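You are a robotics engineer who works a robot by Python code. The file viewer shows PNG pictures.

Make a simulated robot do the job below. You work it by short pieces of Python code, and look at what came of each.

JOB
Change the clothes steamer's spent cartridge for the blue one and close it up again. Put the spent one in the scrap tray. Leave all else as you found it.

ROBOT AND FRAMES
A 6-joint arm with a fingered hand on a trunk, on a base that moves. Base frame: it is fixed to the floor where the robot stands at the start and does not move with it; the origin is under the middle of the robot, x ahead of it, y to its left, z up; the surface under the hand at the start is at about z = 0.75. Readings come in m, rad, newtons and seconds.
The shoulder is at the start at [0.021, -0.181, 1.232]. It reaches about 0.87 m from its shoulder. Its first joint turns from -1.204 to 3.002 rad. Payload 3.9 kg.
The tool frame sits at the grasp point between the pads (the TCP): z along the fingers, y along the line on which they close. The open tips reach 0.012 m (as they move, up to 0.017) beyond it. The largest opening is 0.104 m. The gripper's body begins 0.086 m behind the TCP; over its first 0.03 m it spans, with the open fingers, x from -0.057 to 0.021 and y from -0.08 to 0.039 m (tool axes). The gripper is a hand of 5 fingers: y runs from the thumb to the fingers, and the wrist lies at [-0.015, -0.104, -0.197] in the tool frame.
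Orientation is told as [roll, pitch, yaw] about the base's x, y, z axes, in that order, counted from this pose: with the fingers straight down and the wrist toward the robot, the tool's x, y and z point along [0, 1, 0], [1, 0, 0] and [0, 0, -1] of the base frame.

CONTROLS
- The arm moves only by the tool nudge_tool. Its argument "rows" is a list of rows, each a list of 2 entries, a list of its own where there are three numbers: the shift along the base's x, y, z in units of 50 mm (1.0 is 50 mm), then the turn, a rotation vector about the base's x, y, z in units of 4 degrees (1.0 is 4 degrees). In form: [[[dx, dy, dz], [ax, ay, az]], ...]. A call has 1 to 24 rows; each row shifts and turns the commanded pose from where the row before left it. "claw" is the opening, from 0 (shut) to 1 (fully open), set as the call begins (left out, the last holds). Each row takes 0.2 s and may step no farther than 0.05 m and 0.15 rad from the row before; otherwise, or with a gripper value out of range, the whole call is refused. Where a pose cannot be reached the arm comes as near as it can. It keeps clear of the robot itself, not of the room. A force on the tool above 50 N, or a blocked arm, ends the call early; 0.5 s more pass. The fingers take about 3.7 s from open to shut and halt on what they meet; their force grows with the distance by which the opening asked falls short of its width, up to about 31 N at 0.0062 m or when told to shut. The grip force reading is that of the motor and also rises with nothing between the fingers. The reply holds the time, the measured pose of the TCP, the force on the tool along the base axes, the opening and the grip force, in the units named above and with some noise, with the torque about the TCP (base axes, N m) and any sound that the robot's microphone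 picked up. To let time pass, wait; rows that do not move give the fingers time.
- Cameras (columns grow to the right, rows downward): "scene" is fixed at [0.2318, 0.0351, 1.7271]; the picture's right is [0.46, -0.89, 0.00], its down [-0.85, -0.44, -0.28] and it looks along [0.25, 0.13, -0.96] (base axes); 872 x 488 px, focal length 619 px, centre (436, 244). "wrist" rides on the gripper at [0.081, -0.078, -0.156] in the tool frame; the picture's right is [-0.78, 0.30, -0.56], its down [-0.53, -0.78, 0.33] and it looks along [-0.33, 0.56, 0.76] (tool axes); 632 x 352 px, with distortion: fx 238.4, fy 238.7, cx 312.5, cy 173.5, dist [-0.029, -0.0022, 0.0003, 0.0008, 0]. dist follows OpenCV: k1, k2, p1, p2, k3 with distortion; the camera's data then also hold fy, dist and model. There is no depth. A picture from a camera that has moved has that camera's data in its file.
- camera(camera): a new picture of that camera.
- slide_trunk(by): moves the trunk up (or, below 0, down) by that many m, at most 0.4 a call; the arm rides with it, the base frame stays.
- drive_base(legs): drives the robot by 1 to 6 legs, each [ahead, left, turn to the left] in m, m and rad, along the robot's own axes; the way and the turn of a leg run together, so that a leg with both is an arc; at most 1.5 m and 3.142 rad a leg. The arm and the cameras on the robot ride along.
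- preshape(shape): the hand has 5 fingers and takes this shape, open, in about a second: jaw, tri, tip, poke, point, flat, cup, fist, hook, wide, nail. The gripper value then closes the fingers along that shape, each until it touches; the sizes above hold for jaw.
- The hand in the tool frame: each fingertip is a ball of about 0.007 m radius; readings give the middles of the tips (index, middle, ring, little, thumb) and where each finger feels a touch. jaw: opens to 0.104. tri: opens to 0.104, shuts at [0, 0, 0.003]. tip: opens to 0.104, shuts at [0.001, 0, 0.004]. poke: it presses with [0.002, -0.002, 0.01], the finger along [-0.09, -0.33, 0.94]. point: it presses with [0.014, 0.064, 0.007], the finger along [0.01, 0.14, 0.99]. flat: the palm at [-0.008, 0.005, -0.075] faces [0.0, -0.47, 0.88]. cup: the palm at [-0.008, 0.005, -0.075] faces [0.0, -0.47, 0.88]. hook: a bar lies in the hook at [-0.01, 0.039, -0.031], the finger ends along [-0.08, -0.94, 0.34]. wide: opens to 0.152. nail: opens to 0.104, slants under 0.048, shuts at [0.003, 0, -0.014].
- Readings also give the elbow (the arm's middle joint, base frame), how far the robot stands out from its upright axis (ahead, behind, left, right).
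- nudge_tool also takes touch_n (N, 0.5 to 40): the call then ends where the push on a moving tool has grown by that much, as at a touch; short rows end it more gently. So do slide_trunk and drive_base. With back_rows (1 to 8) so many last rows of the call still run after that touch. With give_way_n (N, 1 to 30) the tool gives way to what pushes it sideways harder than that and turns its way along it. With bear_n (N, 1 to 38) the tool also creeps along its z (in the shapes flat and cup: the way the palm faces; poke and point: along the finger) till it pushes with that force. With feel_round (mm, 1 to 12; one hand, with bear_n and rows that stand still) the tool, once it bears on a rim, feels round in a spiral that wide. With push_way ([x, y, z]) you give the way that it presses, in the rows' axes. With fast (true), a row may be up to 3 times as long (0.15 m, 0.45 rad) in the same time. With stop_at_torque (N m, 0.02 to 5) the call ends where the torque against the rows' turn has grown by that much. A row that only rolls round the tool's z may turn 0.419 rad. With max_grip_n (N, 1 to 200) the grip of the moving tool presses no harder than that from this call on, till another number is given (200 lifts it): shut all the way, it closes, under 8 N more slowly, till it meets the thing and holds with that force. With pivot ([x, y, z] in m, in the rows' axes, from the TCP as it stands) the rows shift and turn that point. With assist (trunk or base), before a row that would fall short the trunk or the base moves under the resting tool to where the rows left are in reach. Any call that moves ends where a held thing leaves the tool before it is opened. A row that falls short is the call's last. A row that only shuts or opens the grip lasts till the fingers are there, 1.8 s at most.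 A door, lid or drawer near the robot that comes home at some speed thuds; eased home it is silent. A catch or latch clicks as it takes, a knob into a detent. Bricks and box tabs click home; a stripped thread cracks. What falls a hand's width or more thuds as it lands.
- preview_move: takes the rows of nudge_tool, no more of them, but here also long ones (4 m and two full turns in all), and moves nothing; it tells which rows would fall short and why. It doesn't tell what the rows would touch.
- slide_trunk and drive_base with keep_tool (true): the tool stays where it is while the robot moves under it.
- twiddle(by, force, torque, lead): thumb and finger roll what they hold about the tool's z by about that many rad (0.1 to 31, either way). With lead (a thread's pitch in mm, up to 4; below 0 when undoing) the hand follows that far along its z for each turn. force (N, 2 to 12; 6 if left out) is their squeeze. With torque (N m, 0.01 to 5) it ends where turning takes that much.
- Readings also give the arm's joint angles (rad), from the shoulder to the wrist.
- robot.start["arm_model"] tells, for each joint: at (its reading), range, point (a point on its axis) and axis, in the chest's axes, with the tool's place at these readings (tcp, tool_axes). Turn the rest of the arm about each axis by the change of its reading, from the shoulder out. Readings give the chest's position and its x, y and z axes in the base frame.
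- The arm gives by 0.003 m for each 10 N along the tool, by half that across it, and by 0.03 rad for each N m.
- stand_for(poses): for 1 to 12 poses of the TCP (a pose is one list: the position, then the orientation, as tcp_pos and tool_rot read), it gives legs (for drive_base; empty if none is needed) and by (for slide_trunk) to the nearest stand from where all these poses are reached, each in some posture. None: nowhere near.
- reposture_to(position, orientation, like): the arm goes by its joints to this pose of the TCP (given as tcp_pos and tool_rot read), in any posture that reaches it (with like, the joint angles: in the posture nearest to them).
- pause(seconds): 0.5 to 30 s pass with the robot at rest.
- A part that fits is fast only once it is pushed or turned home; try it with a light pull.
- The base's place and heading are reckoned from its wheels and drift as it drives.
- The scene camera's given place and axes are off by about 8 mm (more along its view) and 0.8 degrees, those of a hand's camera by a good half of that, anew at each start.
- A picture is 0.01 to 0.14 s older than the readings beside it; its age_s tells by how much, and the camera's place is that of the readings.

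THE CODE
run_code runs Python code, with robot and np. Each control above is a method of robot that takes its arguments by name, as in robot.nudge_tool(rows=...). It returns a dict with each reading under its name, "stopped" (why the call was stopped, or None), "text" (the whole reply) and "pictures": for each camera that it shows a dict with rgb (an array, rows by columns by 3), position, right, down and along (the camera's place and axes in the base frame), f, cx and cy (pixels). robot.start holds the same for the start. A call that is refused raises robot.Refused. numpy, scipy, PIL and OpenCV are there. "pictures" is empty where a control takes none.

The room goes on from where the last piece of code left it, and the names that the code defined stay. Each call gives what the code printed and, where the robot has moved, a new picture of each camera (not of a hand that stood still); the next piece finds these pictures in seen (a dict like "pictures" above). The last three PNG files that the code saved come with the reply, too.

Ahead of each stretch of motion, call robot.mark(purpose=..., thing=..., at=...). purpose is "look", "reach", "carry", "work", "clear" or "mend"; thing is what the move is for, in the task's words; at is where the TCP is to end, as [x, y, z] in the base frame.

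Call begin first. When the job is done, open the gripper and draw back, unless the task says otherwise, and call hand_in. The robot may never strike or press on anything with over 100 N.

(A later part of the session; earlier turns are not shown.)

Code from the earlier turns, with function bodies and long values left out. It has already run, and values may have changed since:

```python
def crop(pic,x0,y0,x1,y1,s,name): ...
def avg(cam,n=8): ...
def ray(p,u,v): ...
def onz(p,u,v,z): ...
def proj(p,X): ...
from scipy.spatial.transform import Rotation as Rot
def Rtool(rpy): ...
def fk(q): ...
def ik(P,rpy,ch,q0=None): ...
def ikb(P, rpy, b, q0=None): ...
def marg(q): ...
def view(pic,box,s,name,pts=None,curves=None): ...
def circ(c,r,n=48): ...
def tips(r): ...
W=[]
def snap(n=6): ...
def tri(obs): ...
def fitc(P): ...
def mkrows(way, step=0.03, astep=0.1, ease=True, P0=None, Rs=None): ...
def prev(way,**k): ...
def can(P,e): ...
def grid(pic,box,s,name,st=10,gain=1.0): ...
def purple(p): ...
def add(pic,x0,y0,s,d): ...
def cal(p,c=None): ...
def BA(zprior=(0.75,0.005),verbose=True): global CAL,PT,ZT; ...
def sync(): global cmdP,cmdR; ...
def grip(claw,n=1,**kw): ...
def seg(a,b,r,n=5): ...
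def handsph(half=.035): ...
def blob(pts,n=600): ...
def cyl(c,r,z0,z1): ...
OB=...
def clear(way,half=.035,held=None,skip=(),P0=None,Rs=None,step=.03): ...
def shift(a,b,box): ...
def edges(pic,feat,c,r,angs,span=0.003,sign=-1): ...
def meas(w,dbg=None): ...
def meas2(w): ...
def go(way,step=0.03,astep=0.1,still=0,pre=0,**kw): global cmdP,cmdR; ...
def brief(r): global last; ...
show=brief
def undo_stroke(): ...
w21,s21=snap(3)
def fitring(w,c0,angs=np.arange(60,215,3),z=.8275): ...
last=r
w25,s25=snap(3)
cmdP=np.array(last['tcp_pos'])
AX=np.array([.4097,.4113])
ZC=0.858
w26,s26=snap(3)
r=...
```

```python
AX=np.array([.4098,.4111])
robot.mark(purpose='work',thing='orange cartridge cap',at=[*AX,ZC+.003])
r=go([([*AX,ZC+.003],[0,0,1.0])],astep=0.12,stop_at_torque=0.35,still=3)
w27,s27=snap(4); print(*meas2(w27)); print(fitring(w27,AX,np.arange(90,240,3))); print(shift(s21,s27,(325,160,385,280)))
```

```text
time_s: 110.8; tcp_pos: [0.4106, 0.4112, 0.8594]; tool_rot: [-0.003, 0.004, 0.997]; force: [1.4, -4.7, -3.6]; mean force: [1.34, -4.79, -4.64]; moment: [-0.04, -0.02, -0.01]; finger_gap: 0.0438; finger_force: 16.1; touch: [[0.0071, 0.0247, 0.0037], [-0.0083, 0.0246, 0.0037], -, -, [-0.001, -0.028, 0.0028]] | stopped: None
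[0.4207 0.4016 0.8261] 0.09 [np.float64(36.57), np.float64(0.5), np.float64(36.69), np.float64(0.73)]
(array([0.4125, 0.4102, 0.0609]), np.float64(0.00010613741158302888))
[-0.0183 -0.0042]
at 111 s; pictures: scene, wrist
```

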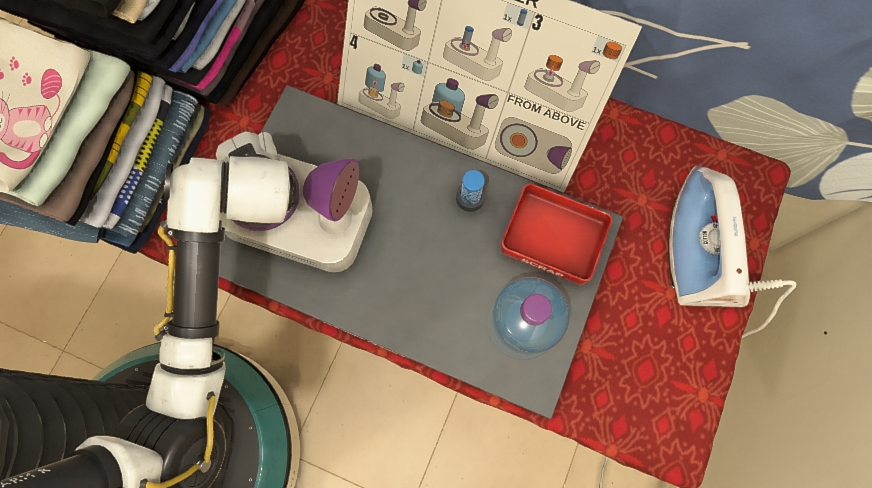

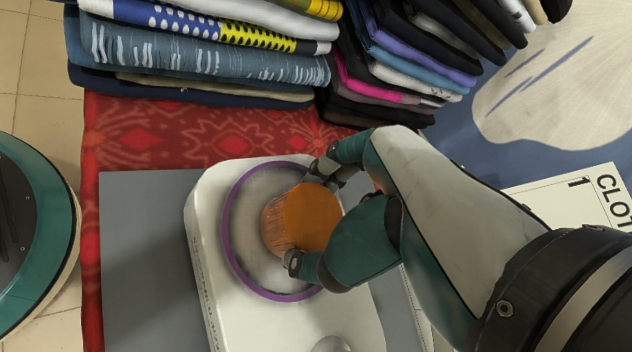

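```python
AX=np.array([.4102,.4108]); TURN=4.5
robot.mark(purpose='work',thing='orange cartridge cap',at=[*AX,ZC+.005])
def undo_stroke():
    global ZC,TURN
    ZC+=.0004
    r=go([([*AX,ZC],[0,0,-.9])],astep=0.14,pre=2,claw=0.57)
    assert not r['stopped']
    grip(0,n=1,max_grip_n=16)
    r=go([([*AX,ZC+.003],[0,0,1.0])],astep=0.135,stop_at_torque=0.35,still=3); TURN+=1.9
    w,s=snap(3); print('turn',TURN,*meas2(w),shift(s21,s,(325,160,385,280)))
    return r
for i in range(2):
    r=undo_stroke()
    if r['stopped'] or r['mean force'][2]>-2: break
```

```text
time_s: 116.5; tcp_pos: [0.4118, 0.4116, 0.8593]; tool_rot: [0.0, 0.001, -0.905]; force: [0.0, -0.2, 0.1]; moment: [0.01, 0.03, -0.03]; finger_gap: 0.0591; finger_force: 0.0 | stopped: None
time_s: 118.0; tcp_pos: [0.4117, 0.4115, 0.8589]; tool_rot: [-0.002, -0.001, -0.905]; force: [0.5, -1.3, 0.8]; mean force: [0.73, -0.79, 0.19]; moment: [-0.02, -0.05, 0.0]; finger_gap: 0.0461; finger_force: 16.0; touch: [[0.0093, 0.0264, 0.0037], [-0.008, 0.0281, 0.0046], -, -, [0.0011, -0.0251, 0.0029]] | stopped: None
time_s: 122.0; tcp_pos: [0.4093, 0.4128, 0.8611]; tool_rot: [0.001, -0.001, 0.998]; force: [-1.3, -2.0, -6.1]; mean force: [-1.96, -2.1, -6.04]; moment: [0.03, -0.03, -0.02]; finger_gap: 0.0444; finger_force: 16.4; touch: [[0.0087, 0.0247, 0.004], [-0.0094, 0.0257, 0.0039], -, -, [-0.0004, -0.027, 0.0024]] | stopped: None
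turn 6.4 [0.421  0.4012 0.8261] 0.09 [np.float64(36.77), np.float64(0.34), np.float64(37.09), np.float64(0.75)] [-0.0244 -0.0034]
time_s: 127.8; tcp_pos: [0.4095, 0.4125, 0.8597]; tool_rot: [-0.001, -0.005, -0.905]; force: [-0.3, -0.3, 0.4]; moment: [-0.01, 0.0, -0.03]; finger_gap: 0.0594; finger_force: 0.0 | stopped: None
time_s: 129.1; tcp_pos: [0.4097, 0.4126, 0.8593]; tool_rot: [-0.002, -0.002, -0.904]; force: [0.7, -0.2, -0.3]; mean force: [0.4, -0.18, -0.05]; moment: [0.04, 0.0, -0.05]; finger_gap: 0.0459; finger_force: 16.1; touch: [[0.0083, 0.0256, 0.004], [-0.008, 0.0269, 0.0038], -, -, [-0.0002, -0.0263, 0.0032]] | stopped: None
time_s: 133.0; tcp_pos: [0.4091, 0.411, 0.8585]; tool_rot: [-0.004, 0.0, 1.001]; force: [-1.8, -3.5, -5.0]; mean force: [-0.74, -3.66, -4.85]; moment: [-0.05, 0.06, -0.05]; finger_gap: 0.0443; finger_force: 15.9; touch: [[0.0074, 0.0252, 0.0038], [-0.0067, 0.025, 0.0041], -, -, [-0.0015, -0.0283, 0.0029]] | stopped: None
turn 8.3 [0.4212 0.4019 0.8253] 0.08 [np.float64(38.07), np.float64(0.21), np.float64(38.43), np.float64(0.51)] [-0.0522 -0.0137]
at 133 s; pictures: scene, wrist
```

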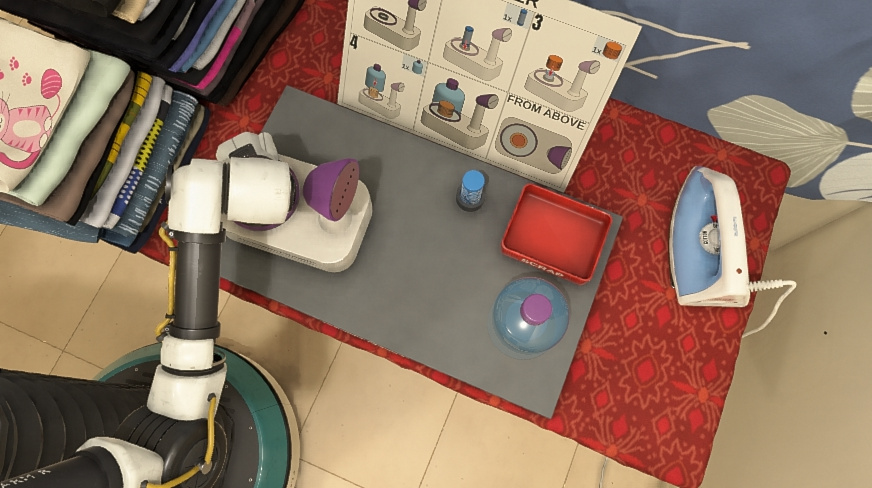

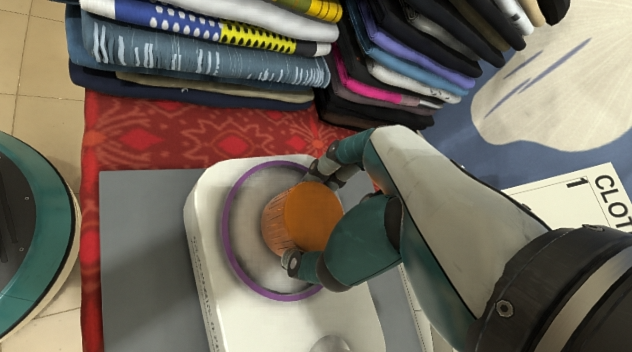

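```python
AX=np.array([.4103,.4105]); ZC+=.0005
robot.mark(purpose='work',thing='orange cartridge cap',at=[*AX,ZC+.005])
for i in range(2):
    r=undo_stroke()
    if r['stopped'] or r['mean force'][2]>-2: break
```

```text
time_s: 138.4; tcp_pos: [0.4104, 0.4131, 0.8607]; tool_rot: [-0.001, -0.004, -0.907]; force: [0.0, -0.6, -0.5]; moment: [-0.01, 0.02, 0.01]; finger_gap: 0.0606; finger_force: 0.0 | stopped: None
time_s: 140.1; tcp_pos: [0.4086, 0.4133, 0.8609]; tool_rot: [-0.004, -0.001, -0.904]; force: [0.1, 0.0, 0.6]; mean force: [0.18, -0.36, -0.18]; moment: [-0.01, 0.02, -0.03]; finger_gap: 0.0459; finger_force: 16.2; touch: [[0.0098, 0.0295, 0.0047], [-0.0077, 0.0274, 0.0033], -, -, [0.0, -0.0241, 0.003]] | stopped: None
time_s: 144.0; tcp_pos: [0.4096, 0.411, 0.8617]; tool_rot: [-0.007, 0.0, 1.003]; force: [-0.6, -4.2, -2.6]; mean force: [-0.36, -3.89, -2.46]; moment: [0.03, -0.01, -0.04]; finger_gap: 0.0448; finger_force: 15.9; touch: [[0.0084, 0.0275, 0.0039], [-0.0078, 0.0269, 0.0038], -, -, [0.0005, -0.0259, 0.002]] | stopped: None
turn 10.200000000000001 [0.4219 0.4022 0.8242] 0.11 [np.float64(38.69), np.float64(0.22), np.float64(39.2), np.float64(0.41)] [-0.0795 -0.061 ]
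time_s: 149.3; tcp_pos: [0.4093, 0.4126, 0.8605]; tool_rot: [-0.001, 0.0, -0.905]; force: [0.4, 0.1, 0.2]; moment: [0.02, 0.02, 0.01]; finger_gap: 0.0612; finger_force: 0.1 | stopped: None
time_s: 150.8; tcp_pos: [0.4095, 0.4122, 0.8602]; tool_rot: [-0.004, 0.001, -0.905]; force: [0.6, -1.5, -0.7]; mean force: [0.44, -1.31, -0.11]; moment: [-0.02, 0.02, -0.01]; finger_gap: 0.0468; finger_force: 15.6; touch: [[0.0079, 0.026, 0.0049], [-0.0062, 0.028, 0.0039], -, -, [0.0011, -0.0254, 0.0031]] | stopped: None
time_s: 154.8; tcp_pos: [0.4099, 0.4115, 0.8616]; tool_rot: [-0.002, 0.003, 1.0]; force: [2.0, -3.8, -5.4]; mean force: [1.54, -3.86, -5.06]; moment: [-0.02, -0.01, -0.03]; finger_gap: 0.0453; finger_force: 15.7; touch: [[0.0072, 0.0238, 0.0043], [-0.0074, 0.026, 0.003], -, -, [0.0007, -0.0277, 0.0032]] | stopped: None
turn 12.100000000000001 [0.4212 0.4018 0.8244] 0.12 [np.float64(39.08), np.float64(0.32), np.float64(39.8), np.float64(0.54)] [-0.0947 -0.0556]
at 155 s; pictures: scene, wrist
```

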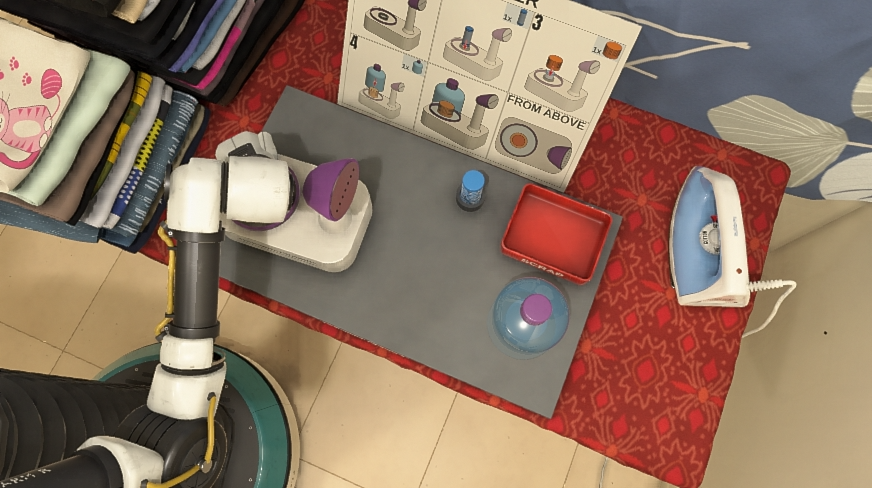

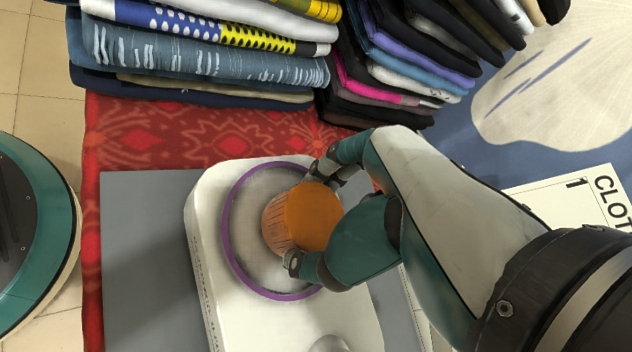

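```python
DE=np.array([.0001,-.0007])
def undo_stroke():
    global ZC,TURN
    ZC+=.0006
    r=go([([*AX,ZC],[0,0,-.9])],astep=0.14,pre=2,claw=0.57)
    assert not r['stopped']
    grip(0,n=1,max_grip_n=16)
    r=go([([*(AX+DE),ZC+.003],[0,0,1.0])],astep=0.135,stop_at_torque=0.35,still=3); TURN+=1.9
    w,s=snap(3); print('turn',TURN,*meas2(w),shift(s21,s,(325,160,385,280)))
    return r
robot.mark(purpose='work',thing='orange cartridge cap',at=[*AX,ZC+.004])
r=undo_stroke()
```

```text
time_s: 160.5; tcp_pos: [0.41, 0.411, 0.8612]; tool_rot: [0.0, 0.001, -0.906]; force: [-0.4, 0.3, -0.9]; moment: [0.02, -0.03, 0.01]; finger_gap: 0.0597; finger_force: 0.1 | stopped: None
time_s: 162.0; tcp_pos: [0.4102, 0.4111, 0.8609]; tool_rot: [0.0, -0.001, -0.903]; force: [0.9, -1.0, 0.5]; mean force: [0.37, -0.41, 0.2]; moment: [-0.02, 0.04, -0.01]; finger_gap: 0.0462; finger_force: 15.8; touch: [[0.0071, 0.0279, 0.0046], [-0.0083, 0.0262, 0.0029], -, -, [-0.0001, -0.0257, 0.003]] | stopped: None
time_s: 166.0; tcp_pos: [0.409, 0.4123, 0.8638]; tool_rot: [-0.001, 0.003, 0.998]; force: [0.1, -1.6, -0.1]; mean force: [-0.21, -2.01, -0.44]; moment: [-0.09, -0.03, -0.01]; finger_gap: 0.0456; finger_force: 15.7; touch: [[0.0074, 0.0272, 0.0036], [-0.0077, 0.0247, 0.0029], -, -, [-0.0009, -0.0256, 0.0032]] | stopped: None
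turn 14.000000000000002 [0.4207 0.4014 0.8247] 0.34 [np.float64(39.5), np.float64(0.89), np.float64(40.92), np.float64(1.32)] [-0.1313 -0.0778]
at 166 s; pictures: scene, wrist
```

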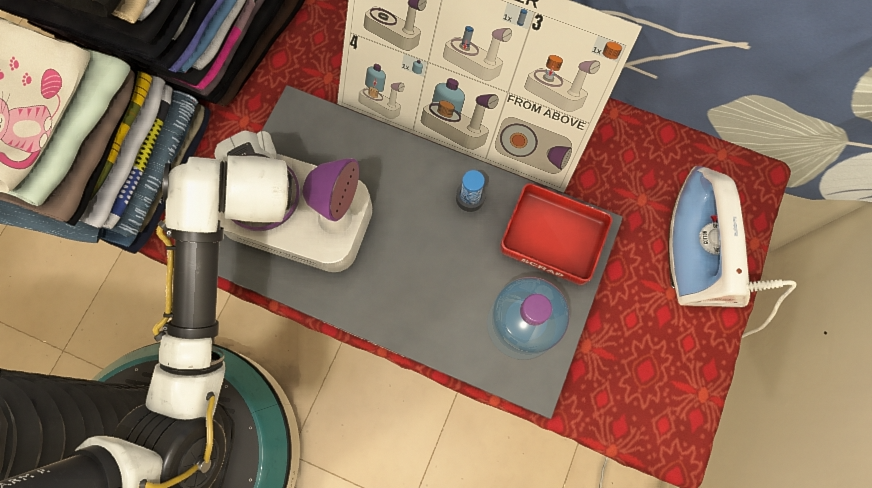

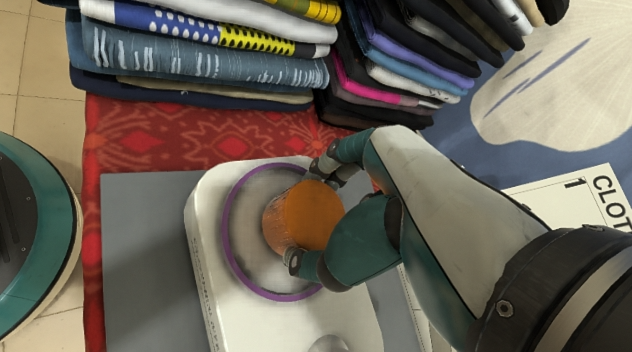

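```python
CAP_FREE=(np.array(last['tcp_pos']),cmdP.copy(),ZC); wfree=W[-1]
for k in ('head','stem'): OB[k]=OB[k]+[-.002,.009,0]
robot.mark(purpose='carry',thing='orange cartridge cap',at=[.445,.125,.793])
r=go([(cmdP+[0,-.0002,.012],None)],step=0.005,touch_n=5)
if not r['stopped']:
    r=go([([cmdP[0],cmdP[1],.92],[0,0,.75])],step=0.015)
    w28,s28=snap(3)
CW=[([.475,.395,.97],[0,0,.5]),([.55,.28,1.0],[0,0,.35]),([.53,.15,.97],[0,0,.25]),([.46,.125,.88],[0,0,.25]),([.445,.125,.805],[0,0,.25])]
clear(CW,half=.032,held=(.033,.04)); prev(CW)
```

```text
time_s: 167.2; tcp_pos: [0.4095, 0.4114, 0.8764]; tool_rot: [-0.001, 0.002, 0.998]; force: [-0.2, -0.1, 0.3]; moment: [-0.01, 0.0, 0.01]; finger_gap: 0.0456; finger_force: 15.8; touch: [[0.0072, 0.0271, 0.0042], [-0.0081, 0.025, 0.0032], -, -, [-0.0012, -0.0262, 0.0024]] | stopped: None
time_s: 168.5; tcp_pos: [0.4098, 0.4126, 0.9196]; tool_rot: [-0.002, 0.0, 0.746]; force: [-0.4, 0.3, -0.6]; moment: [0.0, -0.06, 0.01]; finger_gap: 0.0456; finger_force: 16.2; touch: [[0.0069, 0.027, 0.0037], [-0.0087, 0.0253, 0.0042], -, -, [-0.0014, -0.0265, 0.0021]] | stopped: None
20 rows {'head': (0.039, 9), 'stem': (0.057, 2), 'base': (0.05, 1), 'blue': (0.055, 20), 'tank': (0.051, 20), 'card': (0.157, 8)}
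every row is in reach
fingertips at the last pose, as now bent (base frame): [[0.472, 0.144, 0.801], [0.475, 0.126, 0.801], [0.446, 0.102, 0.871], [0.448, 0.091, 0.876], [0.414, 0.12, 0.802]]
at 168 s; pictures: scene, wrist
```

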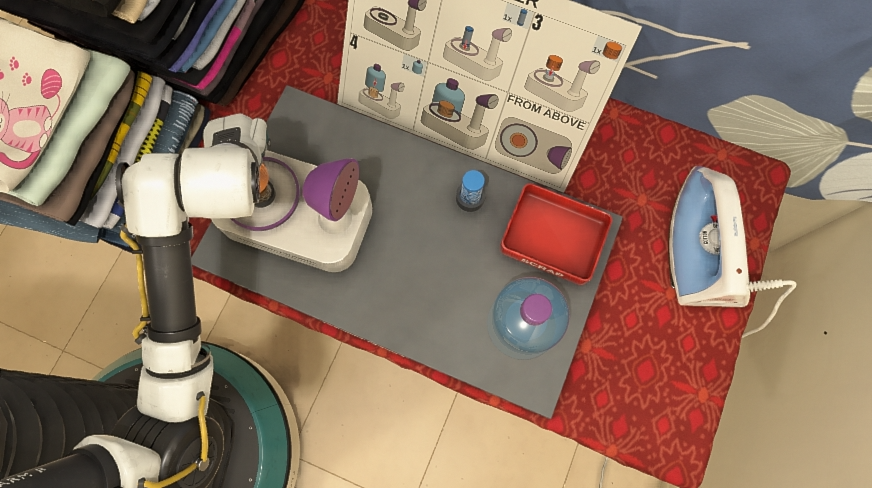

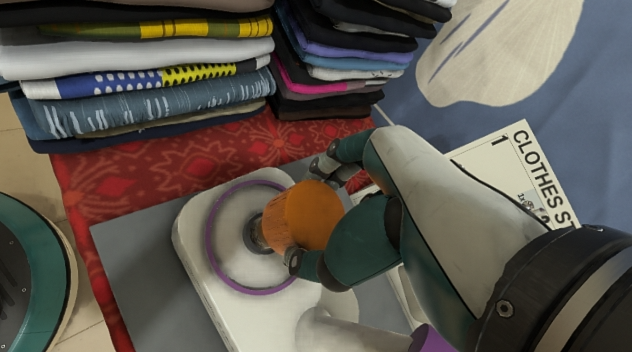

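```python
robot.mark(purpose='carry',thing='orange cartridge cap',at=[.445,.125,.793])
r=go(CW,step=0.028)
if not r['stopped']: r=go([([.445,.125,.785],None)],step=0.0025,touch_n=2.0)
w29,s29=snap(5)
view(cal(s29),(200,110,400,290),5,'a.png',None,[circ([.4105,.413,z],.016) for z in (.83,.856)])
view(cal(w29),(180,110,440,352),4,'b.png',None,[circ([.445,.125,.755],.027)])
```

```text
time_s: 173.1; tcp_pos: [0.4449, 0.1259, 0.8049]; tool_rot: [0.0, -0.001, 0.248]; force: [0.3, 0.6, -1.0]; moment: [0.0, -0.03, -0.01]; finger_gap: 0.0443; finger_force: 16.5; touch: [[0.0069, 0.0268, 0.0035], [-0.0079, 0.0263, 0.0039], -, -, [-0.0015, -0.0259, 0.0028]] | stopped: None
time_s: 175.2; tcp_pos: [0.4459, 0.1275, 0.7927]; tool_rot: [0.0, 0.0, 0.246]; force: [-0.2, -0.6, 0.4]; moment: [-0.02, 0.04, 0.0]; finger_gap: 0.0448; finger_force: 16.1; touch: [[0.0065, 0.0271, 0.0043], [-0.0085, 0.026, 0.0037], -, -, [-0.001, -0.0257, 0.0032]] | stopped: stopped in row 8: the force on the tool changed by as much as was asked; the commanded pose now lies on the row's line, as far along as the tool got
at 175 s; pictures: scene, wrist, a.png, b.png
```

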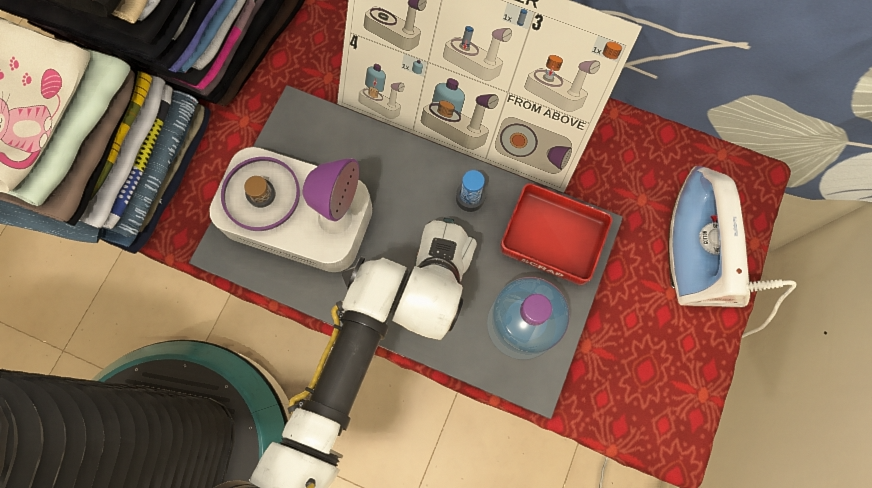

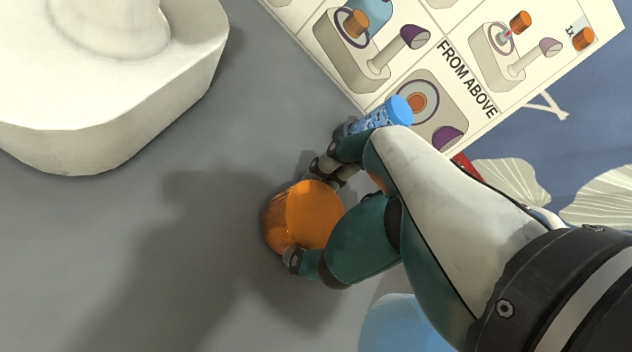

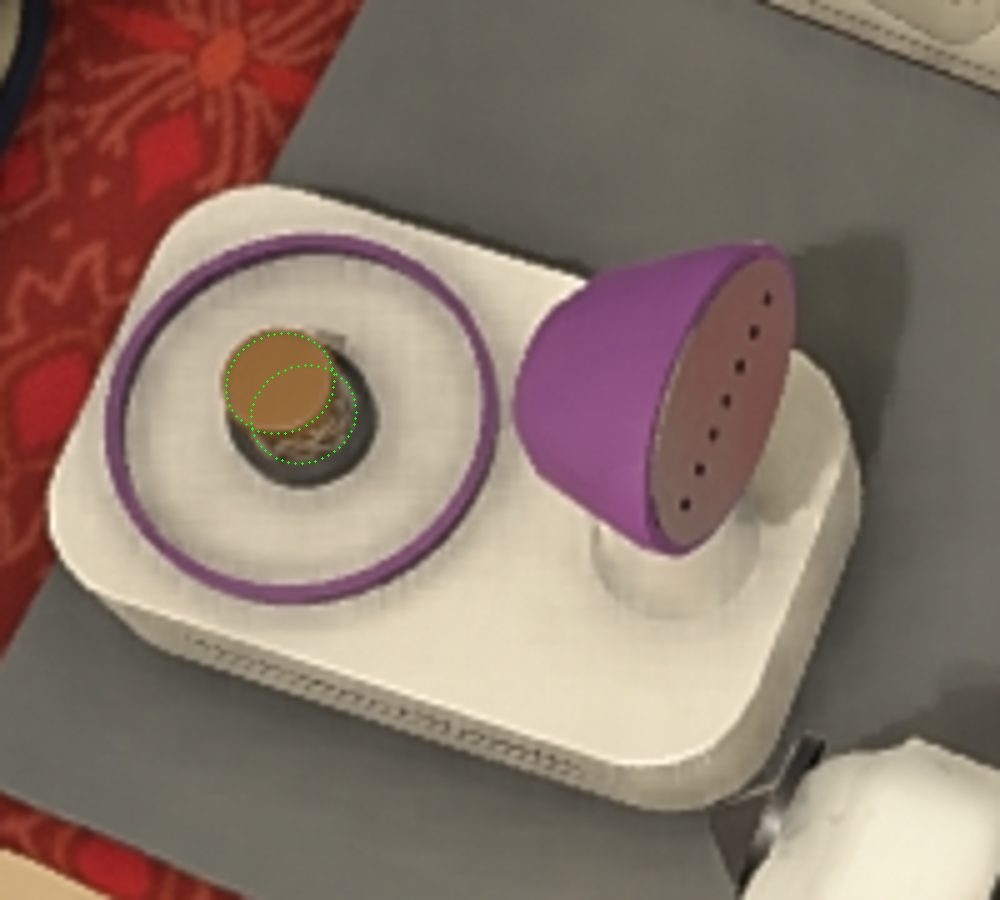

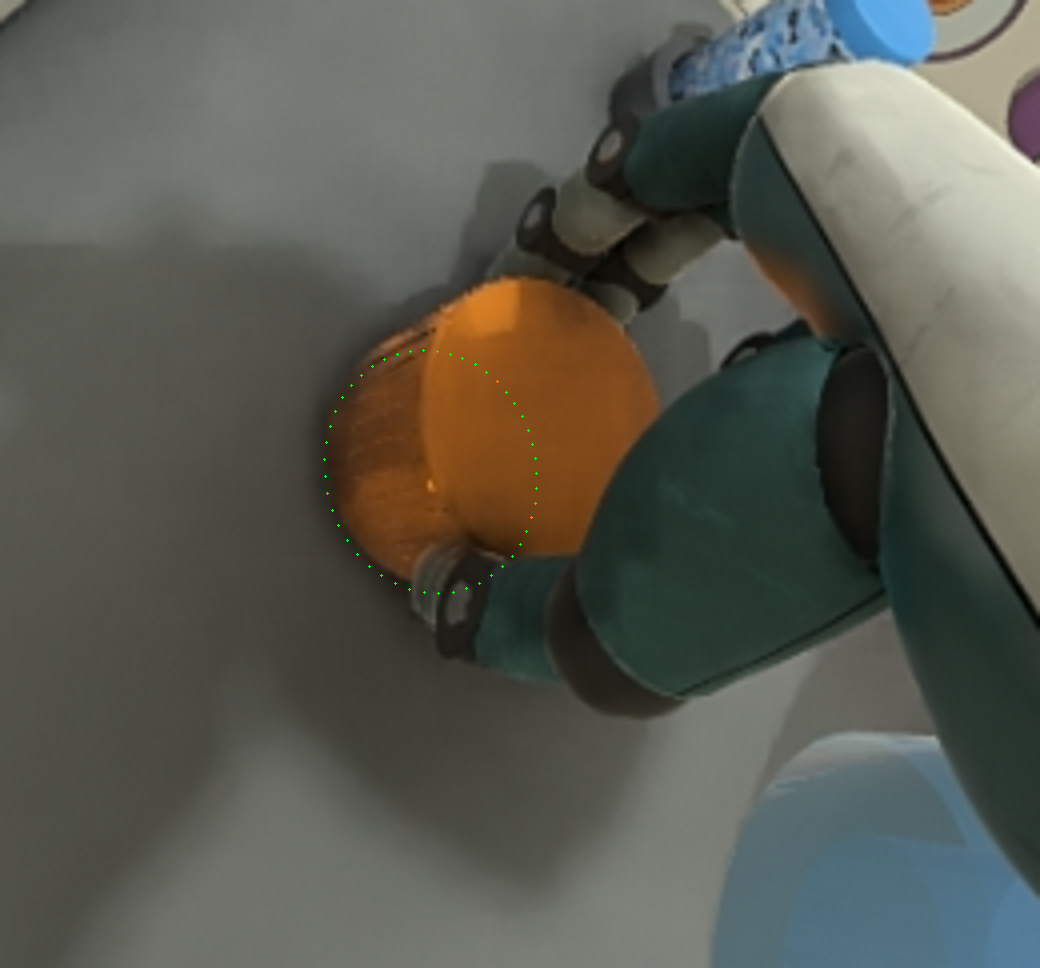

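```python
CAP_P=(np.array(last['tcp_pos']),np.array(last['tool_rot']))
robot.mark(purpose='clear',thing='orange cartridge cap',at=[.447,.127,.83])
WAY=[([.448,.127,.835],[0,0,.25]),([.525,.15,.965],[0,0,.25]),([.55,.28,1.005],[0,0,.28]),([.46,.40,.96],[0,0,.3]),([.410,.4115,.885],[0,0,.3])]
clear(WAY,half=.04); prev(WAY)
r=grip(0.62)
robot.mark(purpose='reach',thing='spent cartridge',at=[.41,.4115,.848])
r=go(WAY,step=0.032)
w30,s30=snap(4)
print(fitring(w30,AX,np.arange(10,215,3)))
cc=[circ([.4105,.412,z],.0165) for z in (.83,.858)]
view(cal(w30),(200,130,400,330),5,'a.png',tips(r),cc)
view(cal(w29),(320,70,440,160),8,'b.png',None,[circ(PT['ctop'],.0165)])
```

```text
21 rows {'head': (0.035, 12), 'stem': (0.041, 21), 'base': (0.054, 21), 'blue': (0.045, 1), 'tank': (0.054, 1), 'card': (0.156, 12)}
every row is in reach
fingertips at the last pose, as now bent (base frame): [[0.435, 0.429, 0.881], [0.439, 0.412, 0.881], [0.412, 0.386, 0.951], [0.414, 0.375, 0.956], [0.379, 0.402, 0.882]]
time_s: 176.4; tcp_pos: [0.4452, 0.127, 0.7916]; tool_rot: [0.0, -0.001, 0.248]; force: [-0.3, 0.2, 0.3]; mean force: [-0.07, -0.02, 0.09]; moment: [-0.03, -0.03, 0.0]; finger_gap: 0.0647; finger_force: 0.1 | stopped: None
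time_s: 180.9; tcp_pos: [0.408, 0.4106, 0.8845]; tool_rot: [-0.002, -0.003, 0.299]; force: [-0.8, -0.1, 0.1]; moment: [-0.02, 0.01, -0.03]; finger_gap: 0.064; finger_force: 0.0 | stopped: None
(array([0.4116, 0.4096, 0.061 ]), np.float64(0.0001246829870435073))
at 181 s; pictures: scene, wrist, a.png, b.png
```

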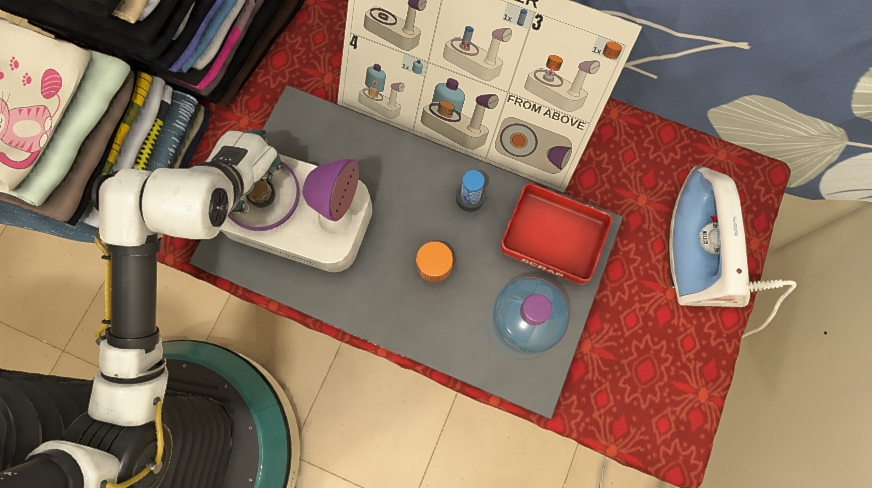

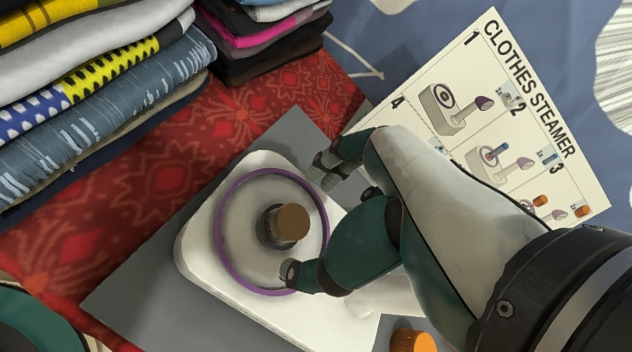

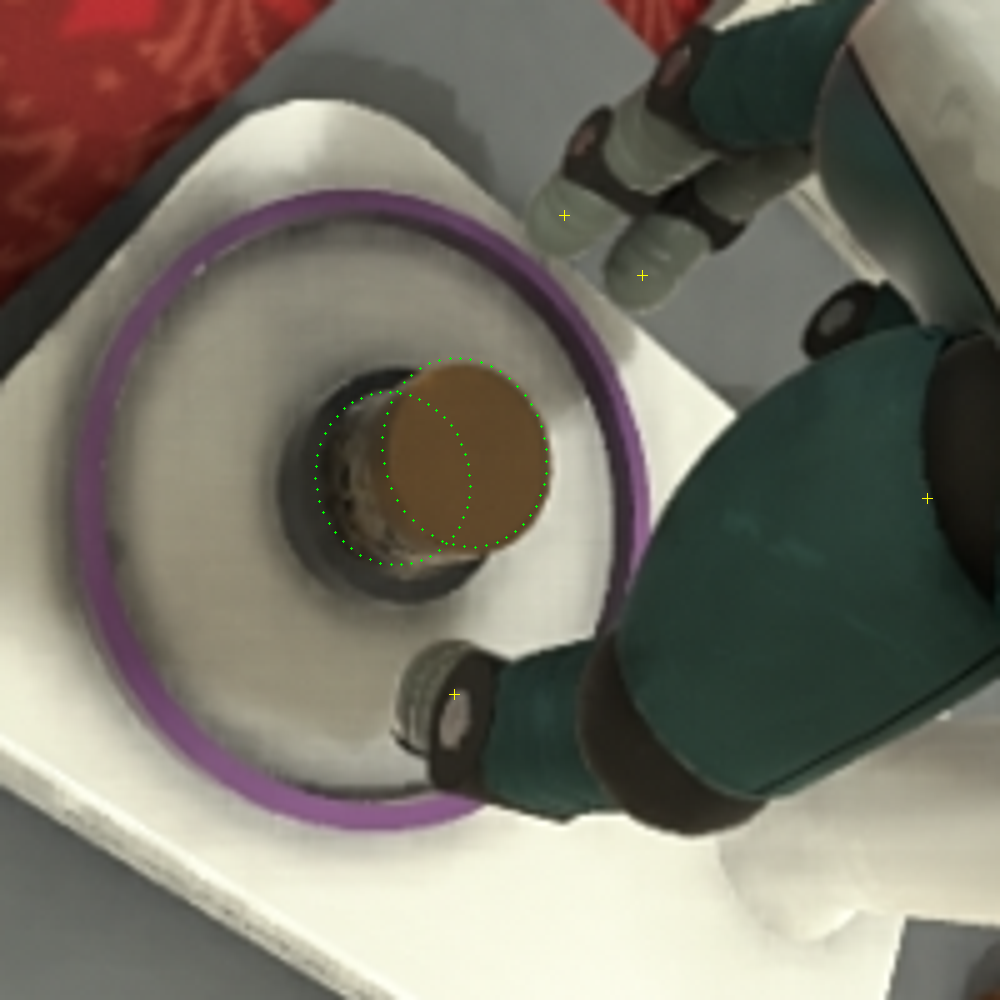

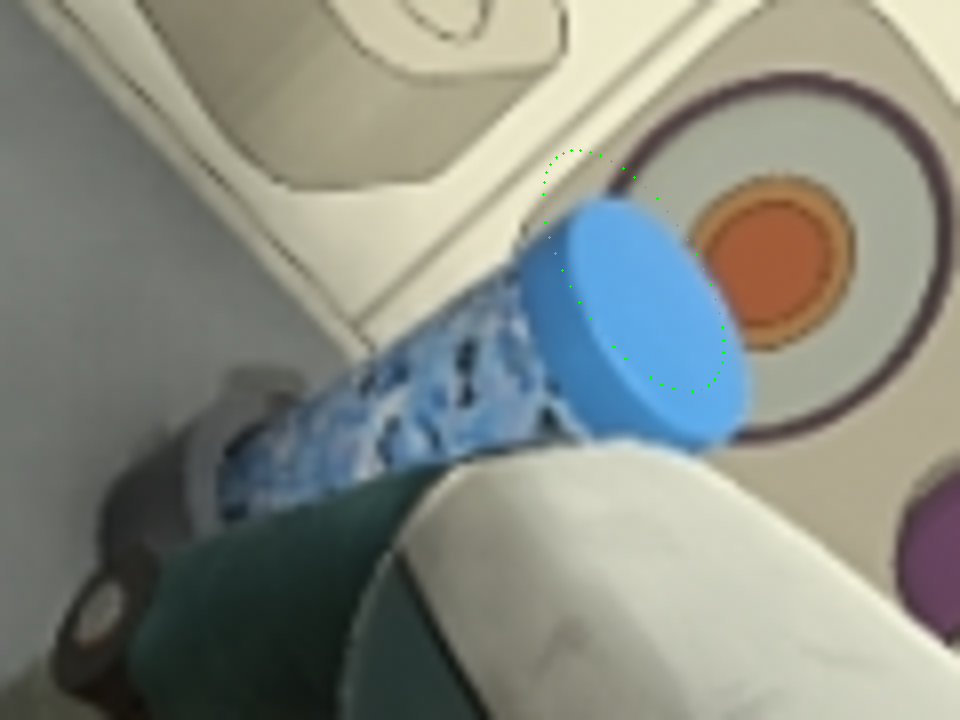

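```python
sync()
robot.mark(purpose='reach',thing='spent cartridge',at=[.41,.4107,.848])
r=go([([.4099,.4107,.848],None)],step=0.015,claw=0.5)
w31,s31=snap(3); print(fitring(w31,AX))
r=grip(0,n=2,max_grip_n=18); print(r['fingertips'])
w32,s32=snap(4); print(fitring(w32,AX))
CART_G=(np.array(r['tcp_pos']),np.array(r['tool_rot']))
robot.mark(purpose='work',thing='spent cartridge',at=[.41,.4107,.92])
r=go([(cmdP+[0,0,.02],None)],step=0.003,touch_n=11,still=2)
w33,s33=snap(3); print(shift(s21,s33,(325,160,385,280)))
view(cal(w32),(200,130,400,330),4,'a.png',tips(w32['r']),cc)
view(cal(w33),(200,130,400,330),4,'b.png',tips(r),cc)
```

```text
time_s: 182.2; tcp_pos: [0.4093, 0.4127, 0.8472]; tool_rot: [-0.002, -0.003, 0.299]; force: [-0.4, -0.2, 0.0]; moment: [-0.01, -0.03, 0.02]; finger_gap: 0.0502; finger_force: 0.1 | stopped: None
(array([0.4121, 0.4098, 0.0608]), np.float64(0.00013757329529620236))
time_s: 184.2; tcp_pos: [0.4094, 0.413, 0.847]; tool_rot: [-0.002, -0.003, 0.299]; force: [0.5, 0.0, -0.1]; mean force: [0.23, 0.08, -0.07]; moment: [-0.01, 0.01, 0.0]; finger_gap: 0.0227; finger_force: 12.6; touch: [[0.0069, 0.013, 0.005], [-0.0063, 0.0152, 0.0035], -, -, [-0.0006, -0.0172, 0.0024]] | stopped: None
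[[0.0094, 0.0166, 0.0052], [-0.0091, 0.0194, 0.0044], [-0.0259, -0.0064, -0.0616], [-0.0357, -0.007, -0.0665], [0.0001, -0.0217, 0.0037]]
(array([0.4121, 0.4097, 0.0607]), np.float64(0.00015086877724501126))
time_s: 186.3; tcp_pos: [0.4084, 0.4119, 0.8691]; tool_rot: [-0.002, -0.003, 0.299]; force: [0.6, 1.0, -0.1]; mean force: [0.14, 0.68, -0.46]; moment: [0.02, 0.02, 0.04]; finger_gap: 0.0216; finger_force: 17.5; touch: [[0.0068, 0.0143, 0.0049], [-0.008, 0.0147, 0.0037], -, -, [0.001, -0.0165, 0.0038]] | stopped: None
[-0.1525 -0.0942]
at 186 s; pictures: scene, wrist, a.png, b.png
```

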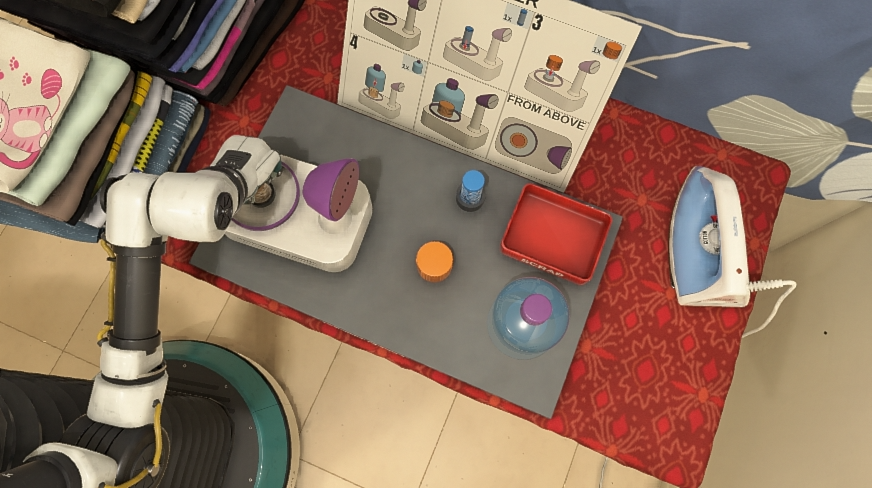

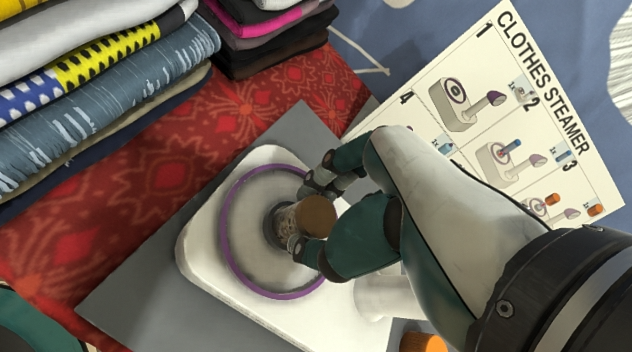

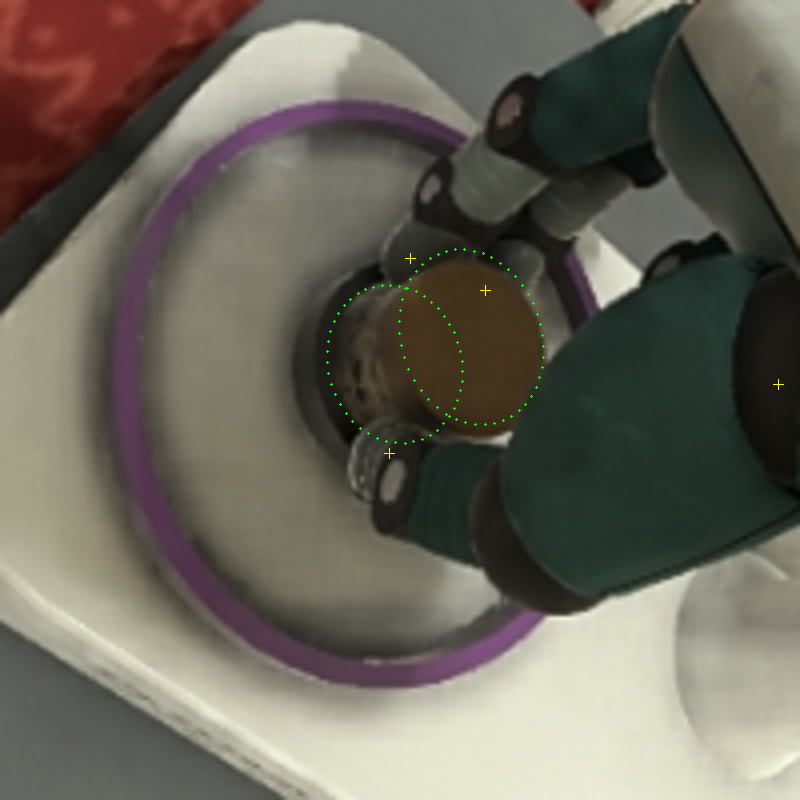

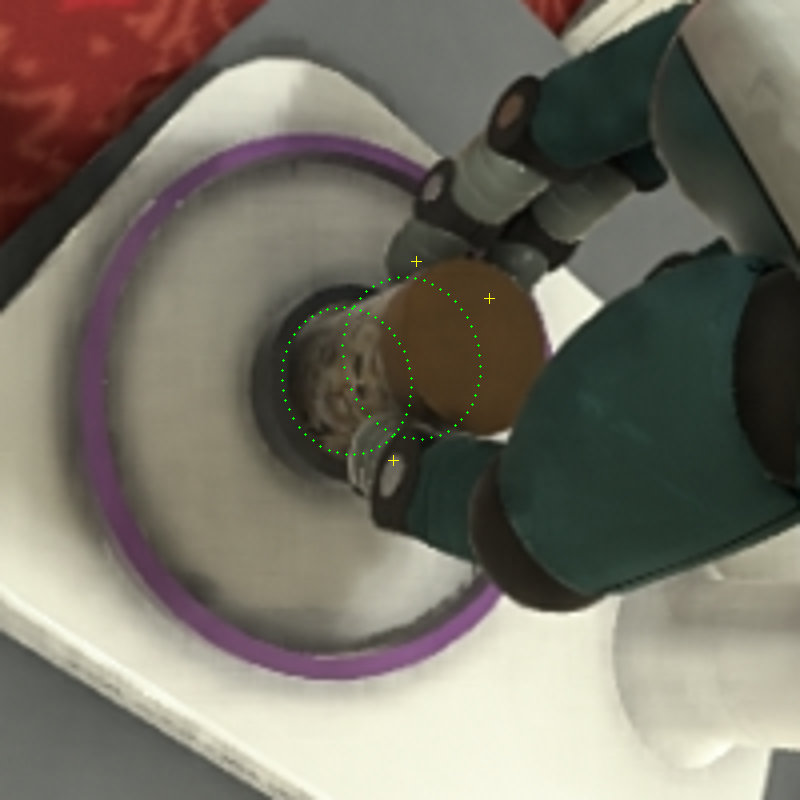

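```python
robot.mark(purpose='carry',thing='spent cartridge',at=[.568,0.0,.833])
r=go([([cmdP[0],cmdP[1],.92],None)],step=0.012)
w34,s34=snap(4); print(fitring(w34,AX))
view(cal(w34),(200,130,400,330),4,'a.png',tips(r),cc); view(cal(s34),(200,110,400,290),4,'b.png',None,cc)
SW=[([.47,.40,.965],[0,0,.3]),([.55,.28,1.0],[0,0,.15]),([.565,.13,.985],[0,0,-.15]),([.568,0.0,.955],[0,0,-.4])]
OB['cap']=cyl([.445,.127],.028,.755,.80)
clear(SW,half=.022,held=(.018,.075)); prev(SW)
B=(-0.1283,0.5303,0.288,0.05)
print(ikb([.568,0,.833],[0,0,-.4],B[:3]+(-.06,)),ikb([.576,.127,.83],[0,0,.45],B[:3]+(-.06,)),ikb([.41,.411,.925],[0,0,.3],B[:3]+(-.06,)),ikb([.47,.40,.955],[0,0,.3],B[:3]+(-.06,)),ikb([.56,.28,.97],[0,0,.3],B[:3]+(-.06,)),sep='\n')
```

```text
time_s: 187.8; tcp_pos: [0.4108, 0.4119, 0.9193]; tool_rot: [-0.002, -0.003, 0.299]; force: [-0.7, -0.4, 0.0]; moment: [0.0, 0.04, 0.03]; finger_gap: 0.0213; finger_force: 18.6; touch: [[0.0086, 0.0126, 0.0049], [-0.0076, 0.0149, 0.0043], -, -, [-0.0002, -0.017, 0.0026]] | stopped: None
(array([0.4108, 0.4098, 0.0604]), np.float64(0.00013243405014820442))
18 rows {'head': (0.043, 1), 'stem': (0.049, 1), 'base': (0.022, 1), 'blue': (0.06, 15), 'tank': (0.08, 18), 'card': (0.13, 18), 'cap': (0.133, 15)}
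every row is in reach
fingertips at the last pose, as now bent (base frame): [[0.587, 0.003, 0.951], [0.582, -0.016, 0.952], [0.554, -0.02, 1.022], [0.548, -0.031, 1.027], [0.547, 0.008, 0.953]]
(array([ 0.945 ,  0.7663,  0.5407,  0.4046, -0.9497,  0.0631]), np.float64(2.262839009680619e-13))
(array([ 0.9266,  0.7262,  0.6972,  0.8641, -1.2163, -0.7502]), np.float64(3.29989698689322e-11))
(array([ 0.4461,  0.2134,  2.1425,  0.2259, -1.8899,  0.1139]), np.float64(1.5422654829401865e-08))
(array([ 0.6311,  0.2709,  1.9228,  0.2895, -1.8549,  0.0889]), np.float64(5.701485169879445e-09))
(array([ 0.8236,  0.563 ,  1.4718,  0.565 , -1.6257, -0.0619]), np.float64(9.08967566904629e-12))
at 188 s; pictures: scene, wrist, a.png, b.png
```

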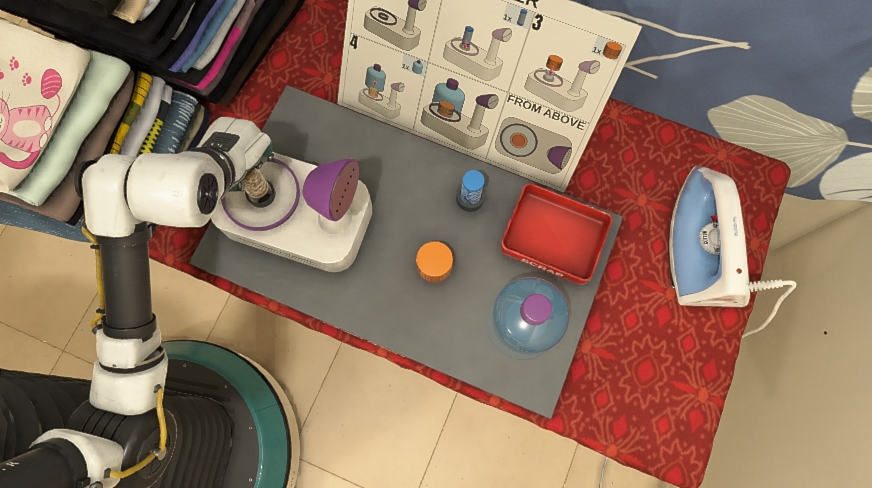

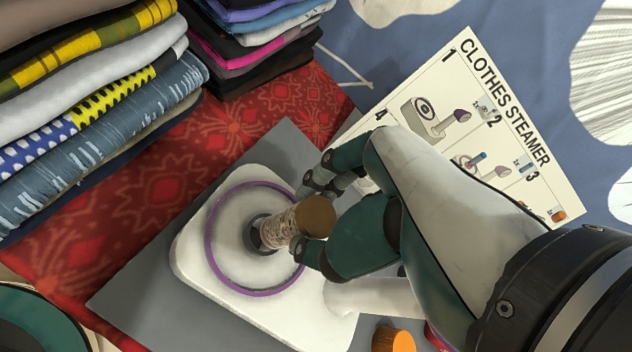

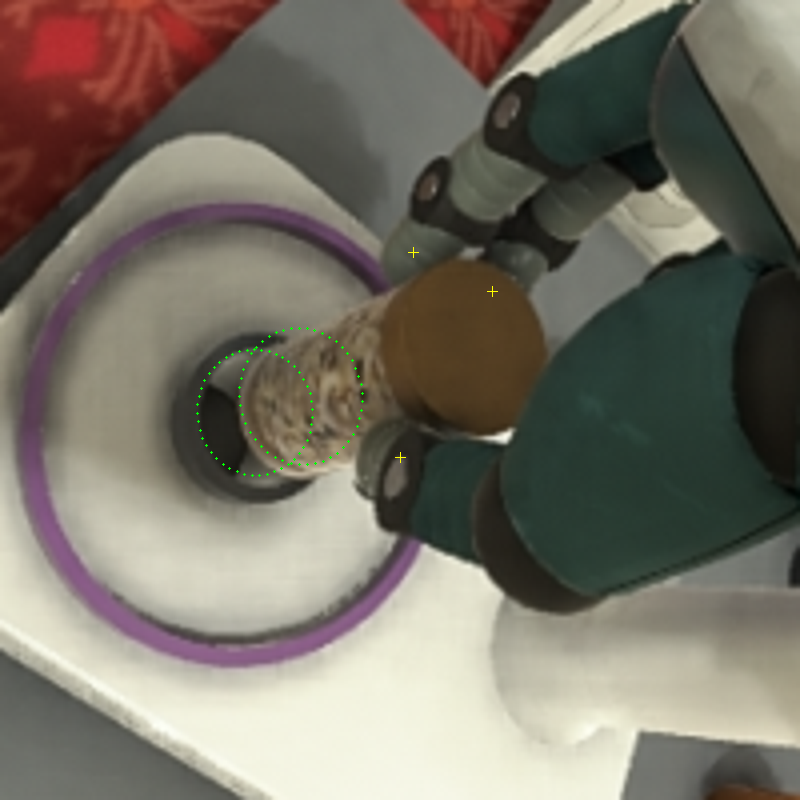

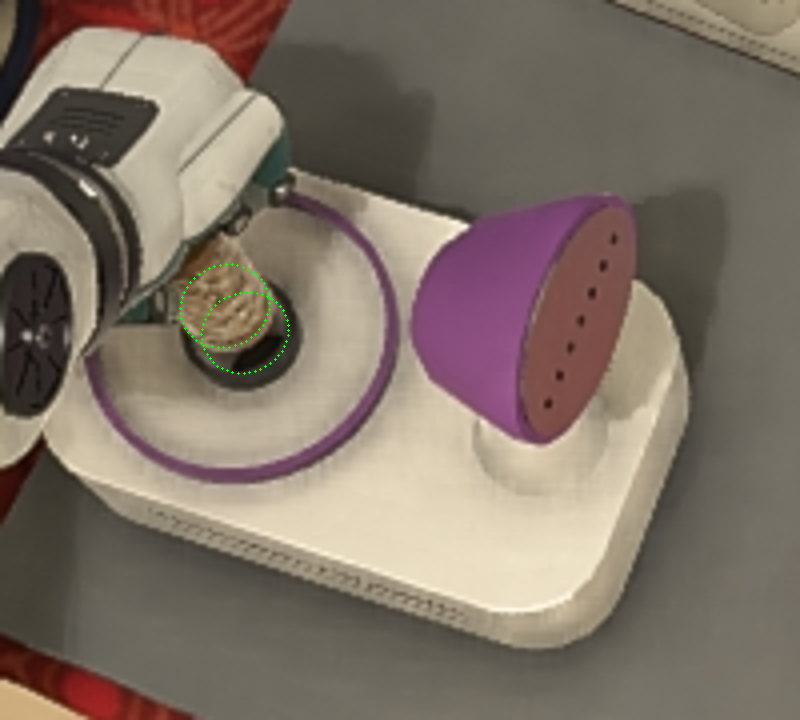

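```python
SW[-1]=([.572,-.008,.955],[0,0,-.42]); prev(SW)
robot.mark(purpose='carry',thing='spent cartridge',at=[.572,-.008,.833])
r=go(SW,step=0.028)
if not r['stopped']:
    r=robot.slide_trunk(by=-0.108); print(r['text']); last=r; sync()
w35,s35=snap(4)
view(cal(w35),(140,100,440,352),4,'a.png',tips(r),[circ([cmdP[0],cmdP[1],.758],.016)]); view(cal(s35),(440,130,640,310),4,'b.png',None,[circ([cmdP[0],cmdP[1],.758],.016)])
print(can([.572,-.008,.825],[0,0,-.42]))
```

```text
would fall short: row 19 (row 19: the arm is stretched; short by 0.005 m and 0.017 rad; the last pose is in reach with the trunk moved by -0.05 m; with assist the robot looks for a place from which the rows are in reach)
fingertips at the last pose, as now bent (base frame): [[0.592, -0.005, 0.951], [0.585, -0.024, 0.952], [0.557, -0.028, 1.022], [0.552, -0.038, 1.027], [0.552, 0.001, 0.953]]
time_s: 192.5; tcp_pos: [0.5743, -0.0045, 0.9561]; tool_rot: [-0.002, 0.003, -0.409]; force: [-1.0, -0.6, 0.1]; moment: [-0.01, 0.02, 0.04]; finger_gap: 0.0211; finger_force: 12.6; touch: [[0.0072, 0.0131, 0.0048], [-0.0076, 0.0151, 0.0037], -, -, [-0.0003, -0.017, 0.0031]] | stopped: None
time_s: 193.0
tcp_pos: [0.5744, -0.0043, 0.9561]
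tool_rot: [-0.004, 0.003, -0.411]
force: [0.6, 0.7, -1.1]
moment: [0.0, 0.03, -0.01]
finger_gap: 0.0211
finger_force: 12.3
shape: tri
fingertips: [[0.009, 0.0178, 0.0046], [-0.0079, 0.019, 0.0038], [-0.0252, -0.0054, -0.066], [-0.0371, -0.0063, -0.0713], [-0.0001, -0.0233, 0.0028]]
touch: [[0.0064, 0.0139, 0.0049], [-0.0073, 0.0158, 0.0038], -, -, [0.0003, -0.0178, 0.003]]
joint angles: [1.176, 0.737, 0.0, 0.22, 0.279, -0.836, -0.023]
elbow: [0.2303, 0.2171, 1.2126]
out of reach, approached as far as the arm can: row 1
trunk travel left (down, up): [-0.387, 0.071]
robot x, y, heading: [-0.1283, 0.5303, 0.292]
stands out: [0.565, 0.284, 0.284, 0.777]
chest position: [-0.1484, 0.5211, 1.2826]
chest axes: [[0.9585, 0.2847, -0.0158], [-0.2847, 0.9586, 0.0044], [0.0164, 0.0003, 0.9999]]
would fall short: row 1 (row 1: the arm is stretched; short by 0.12 m and 0.0 rad; the last pose is in reach with the trunk moved
at 193 s; pictures: scene, wrist, a.png, b.png
```

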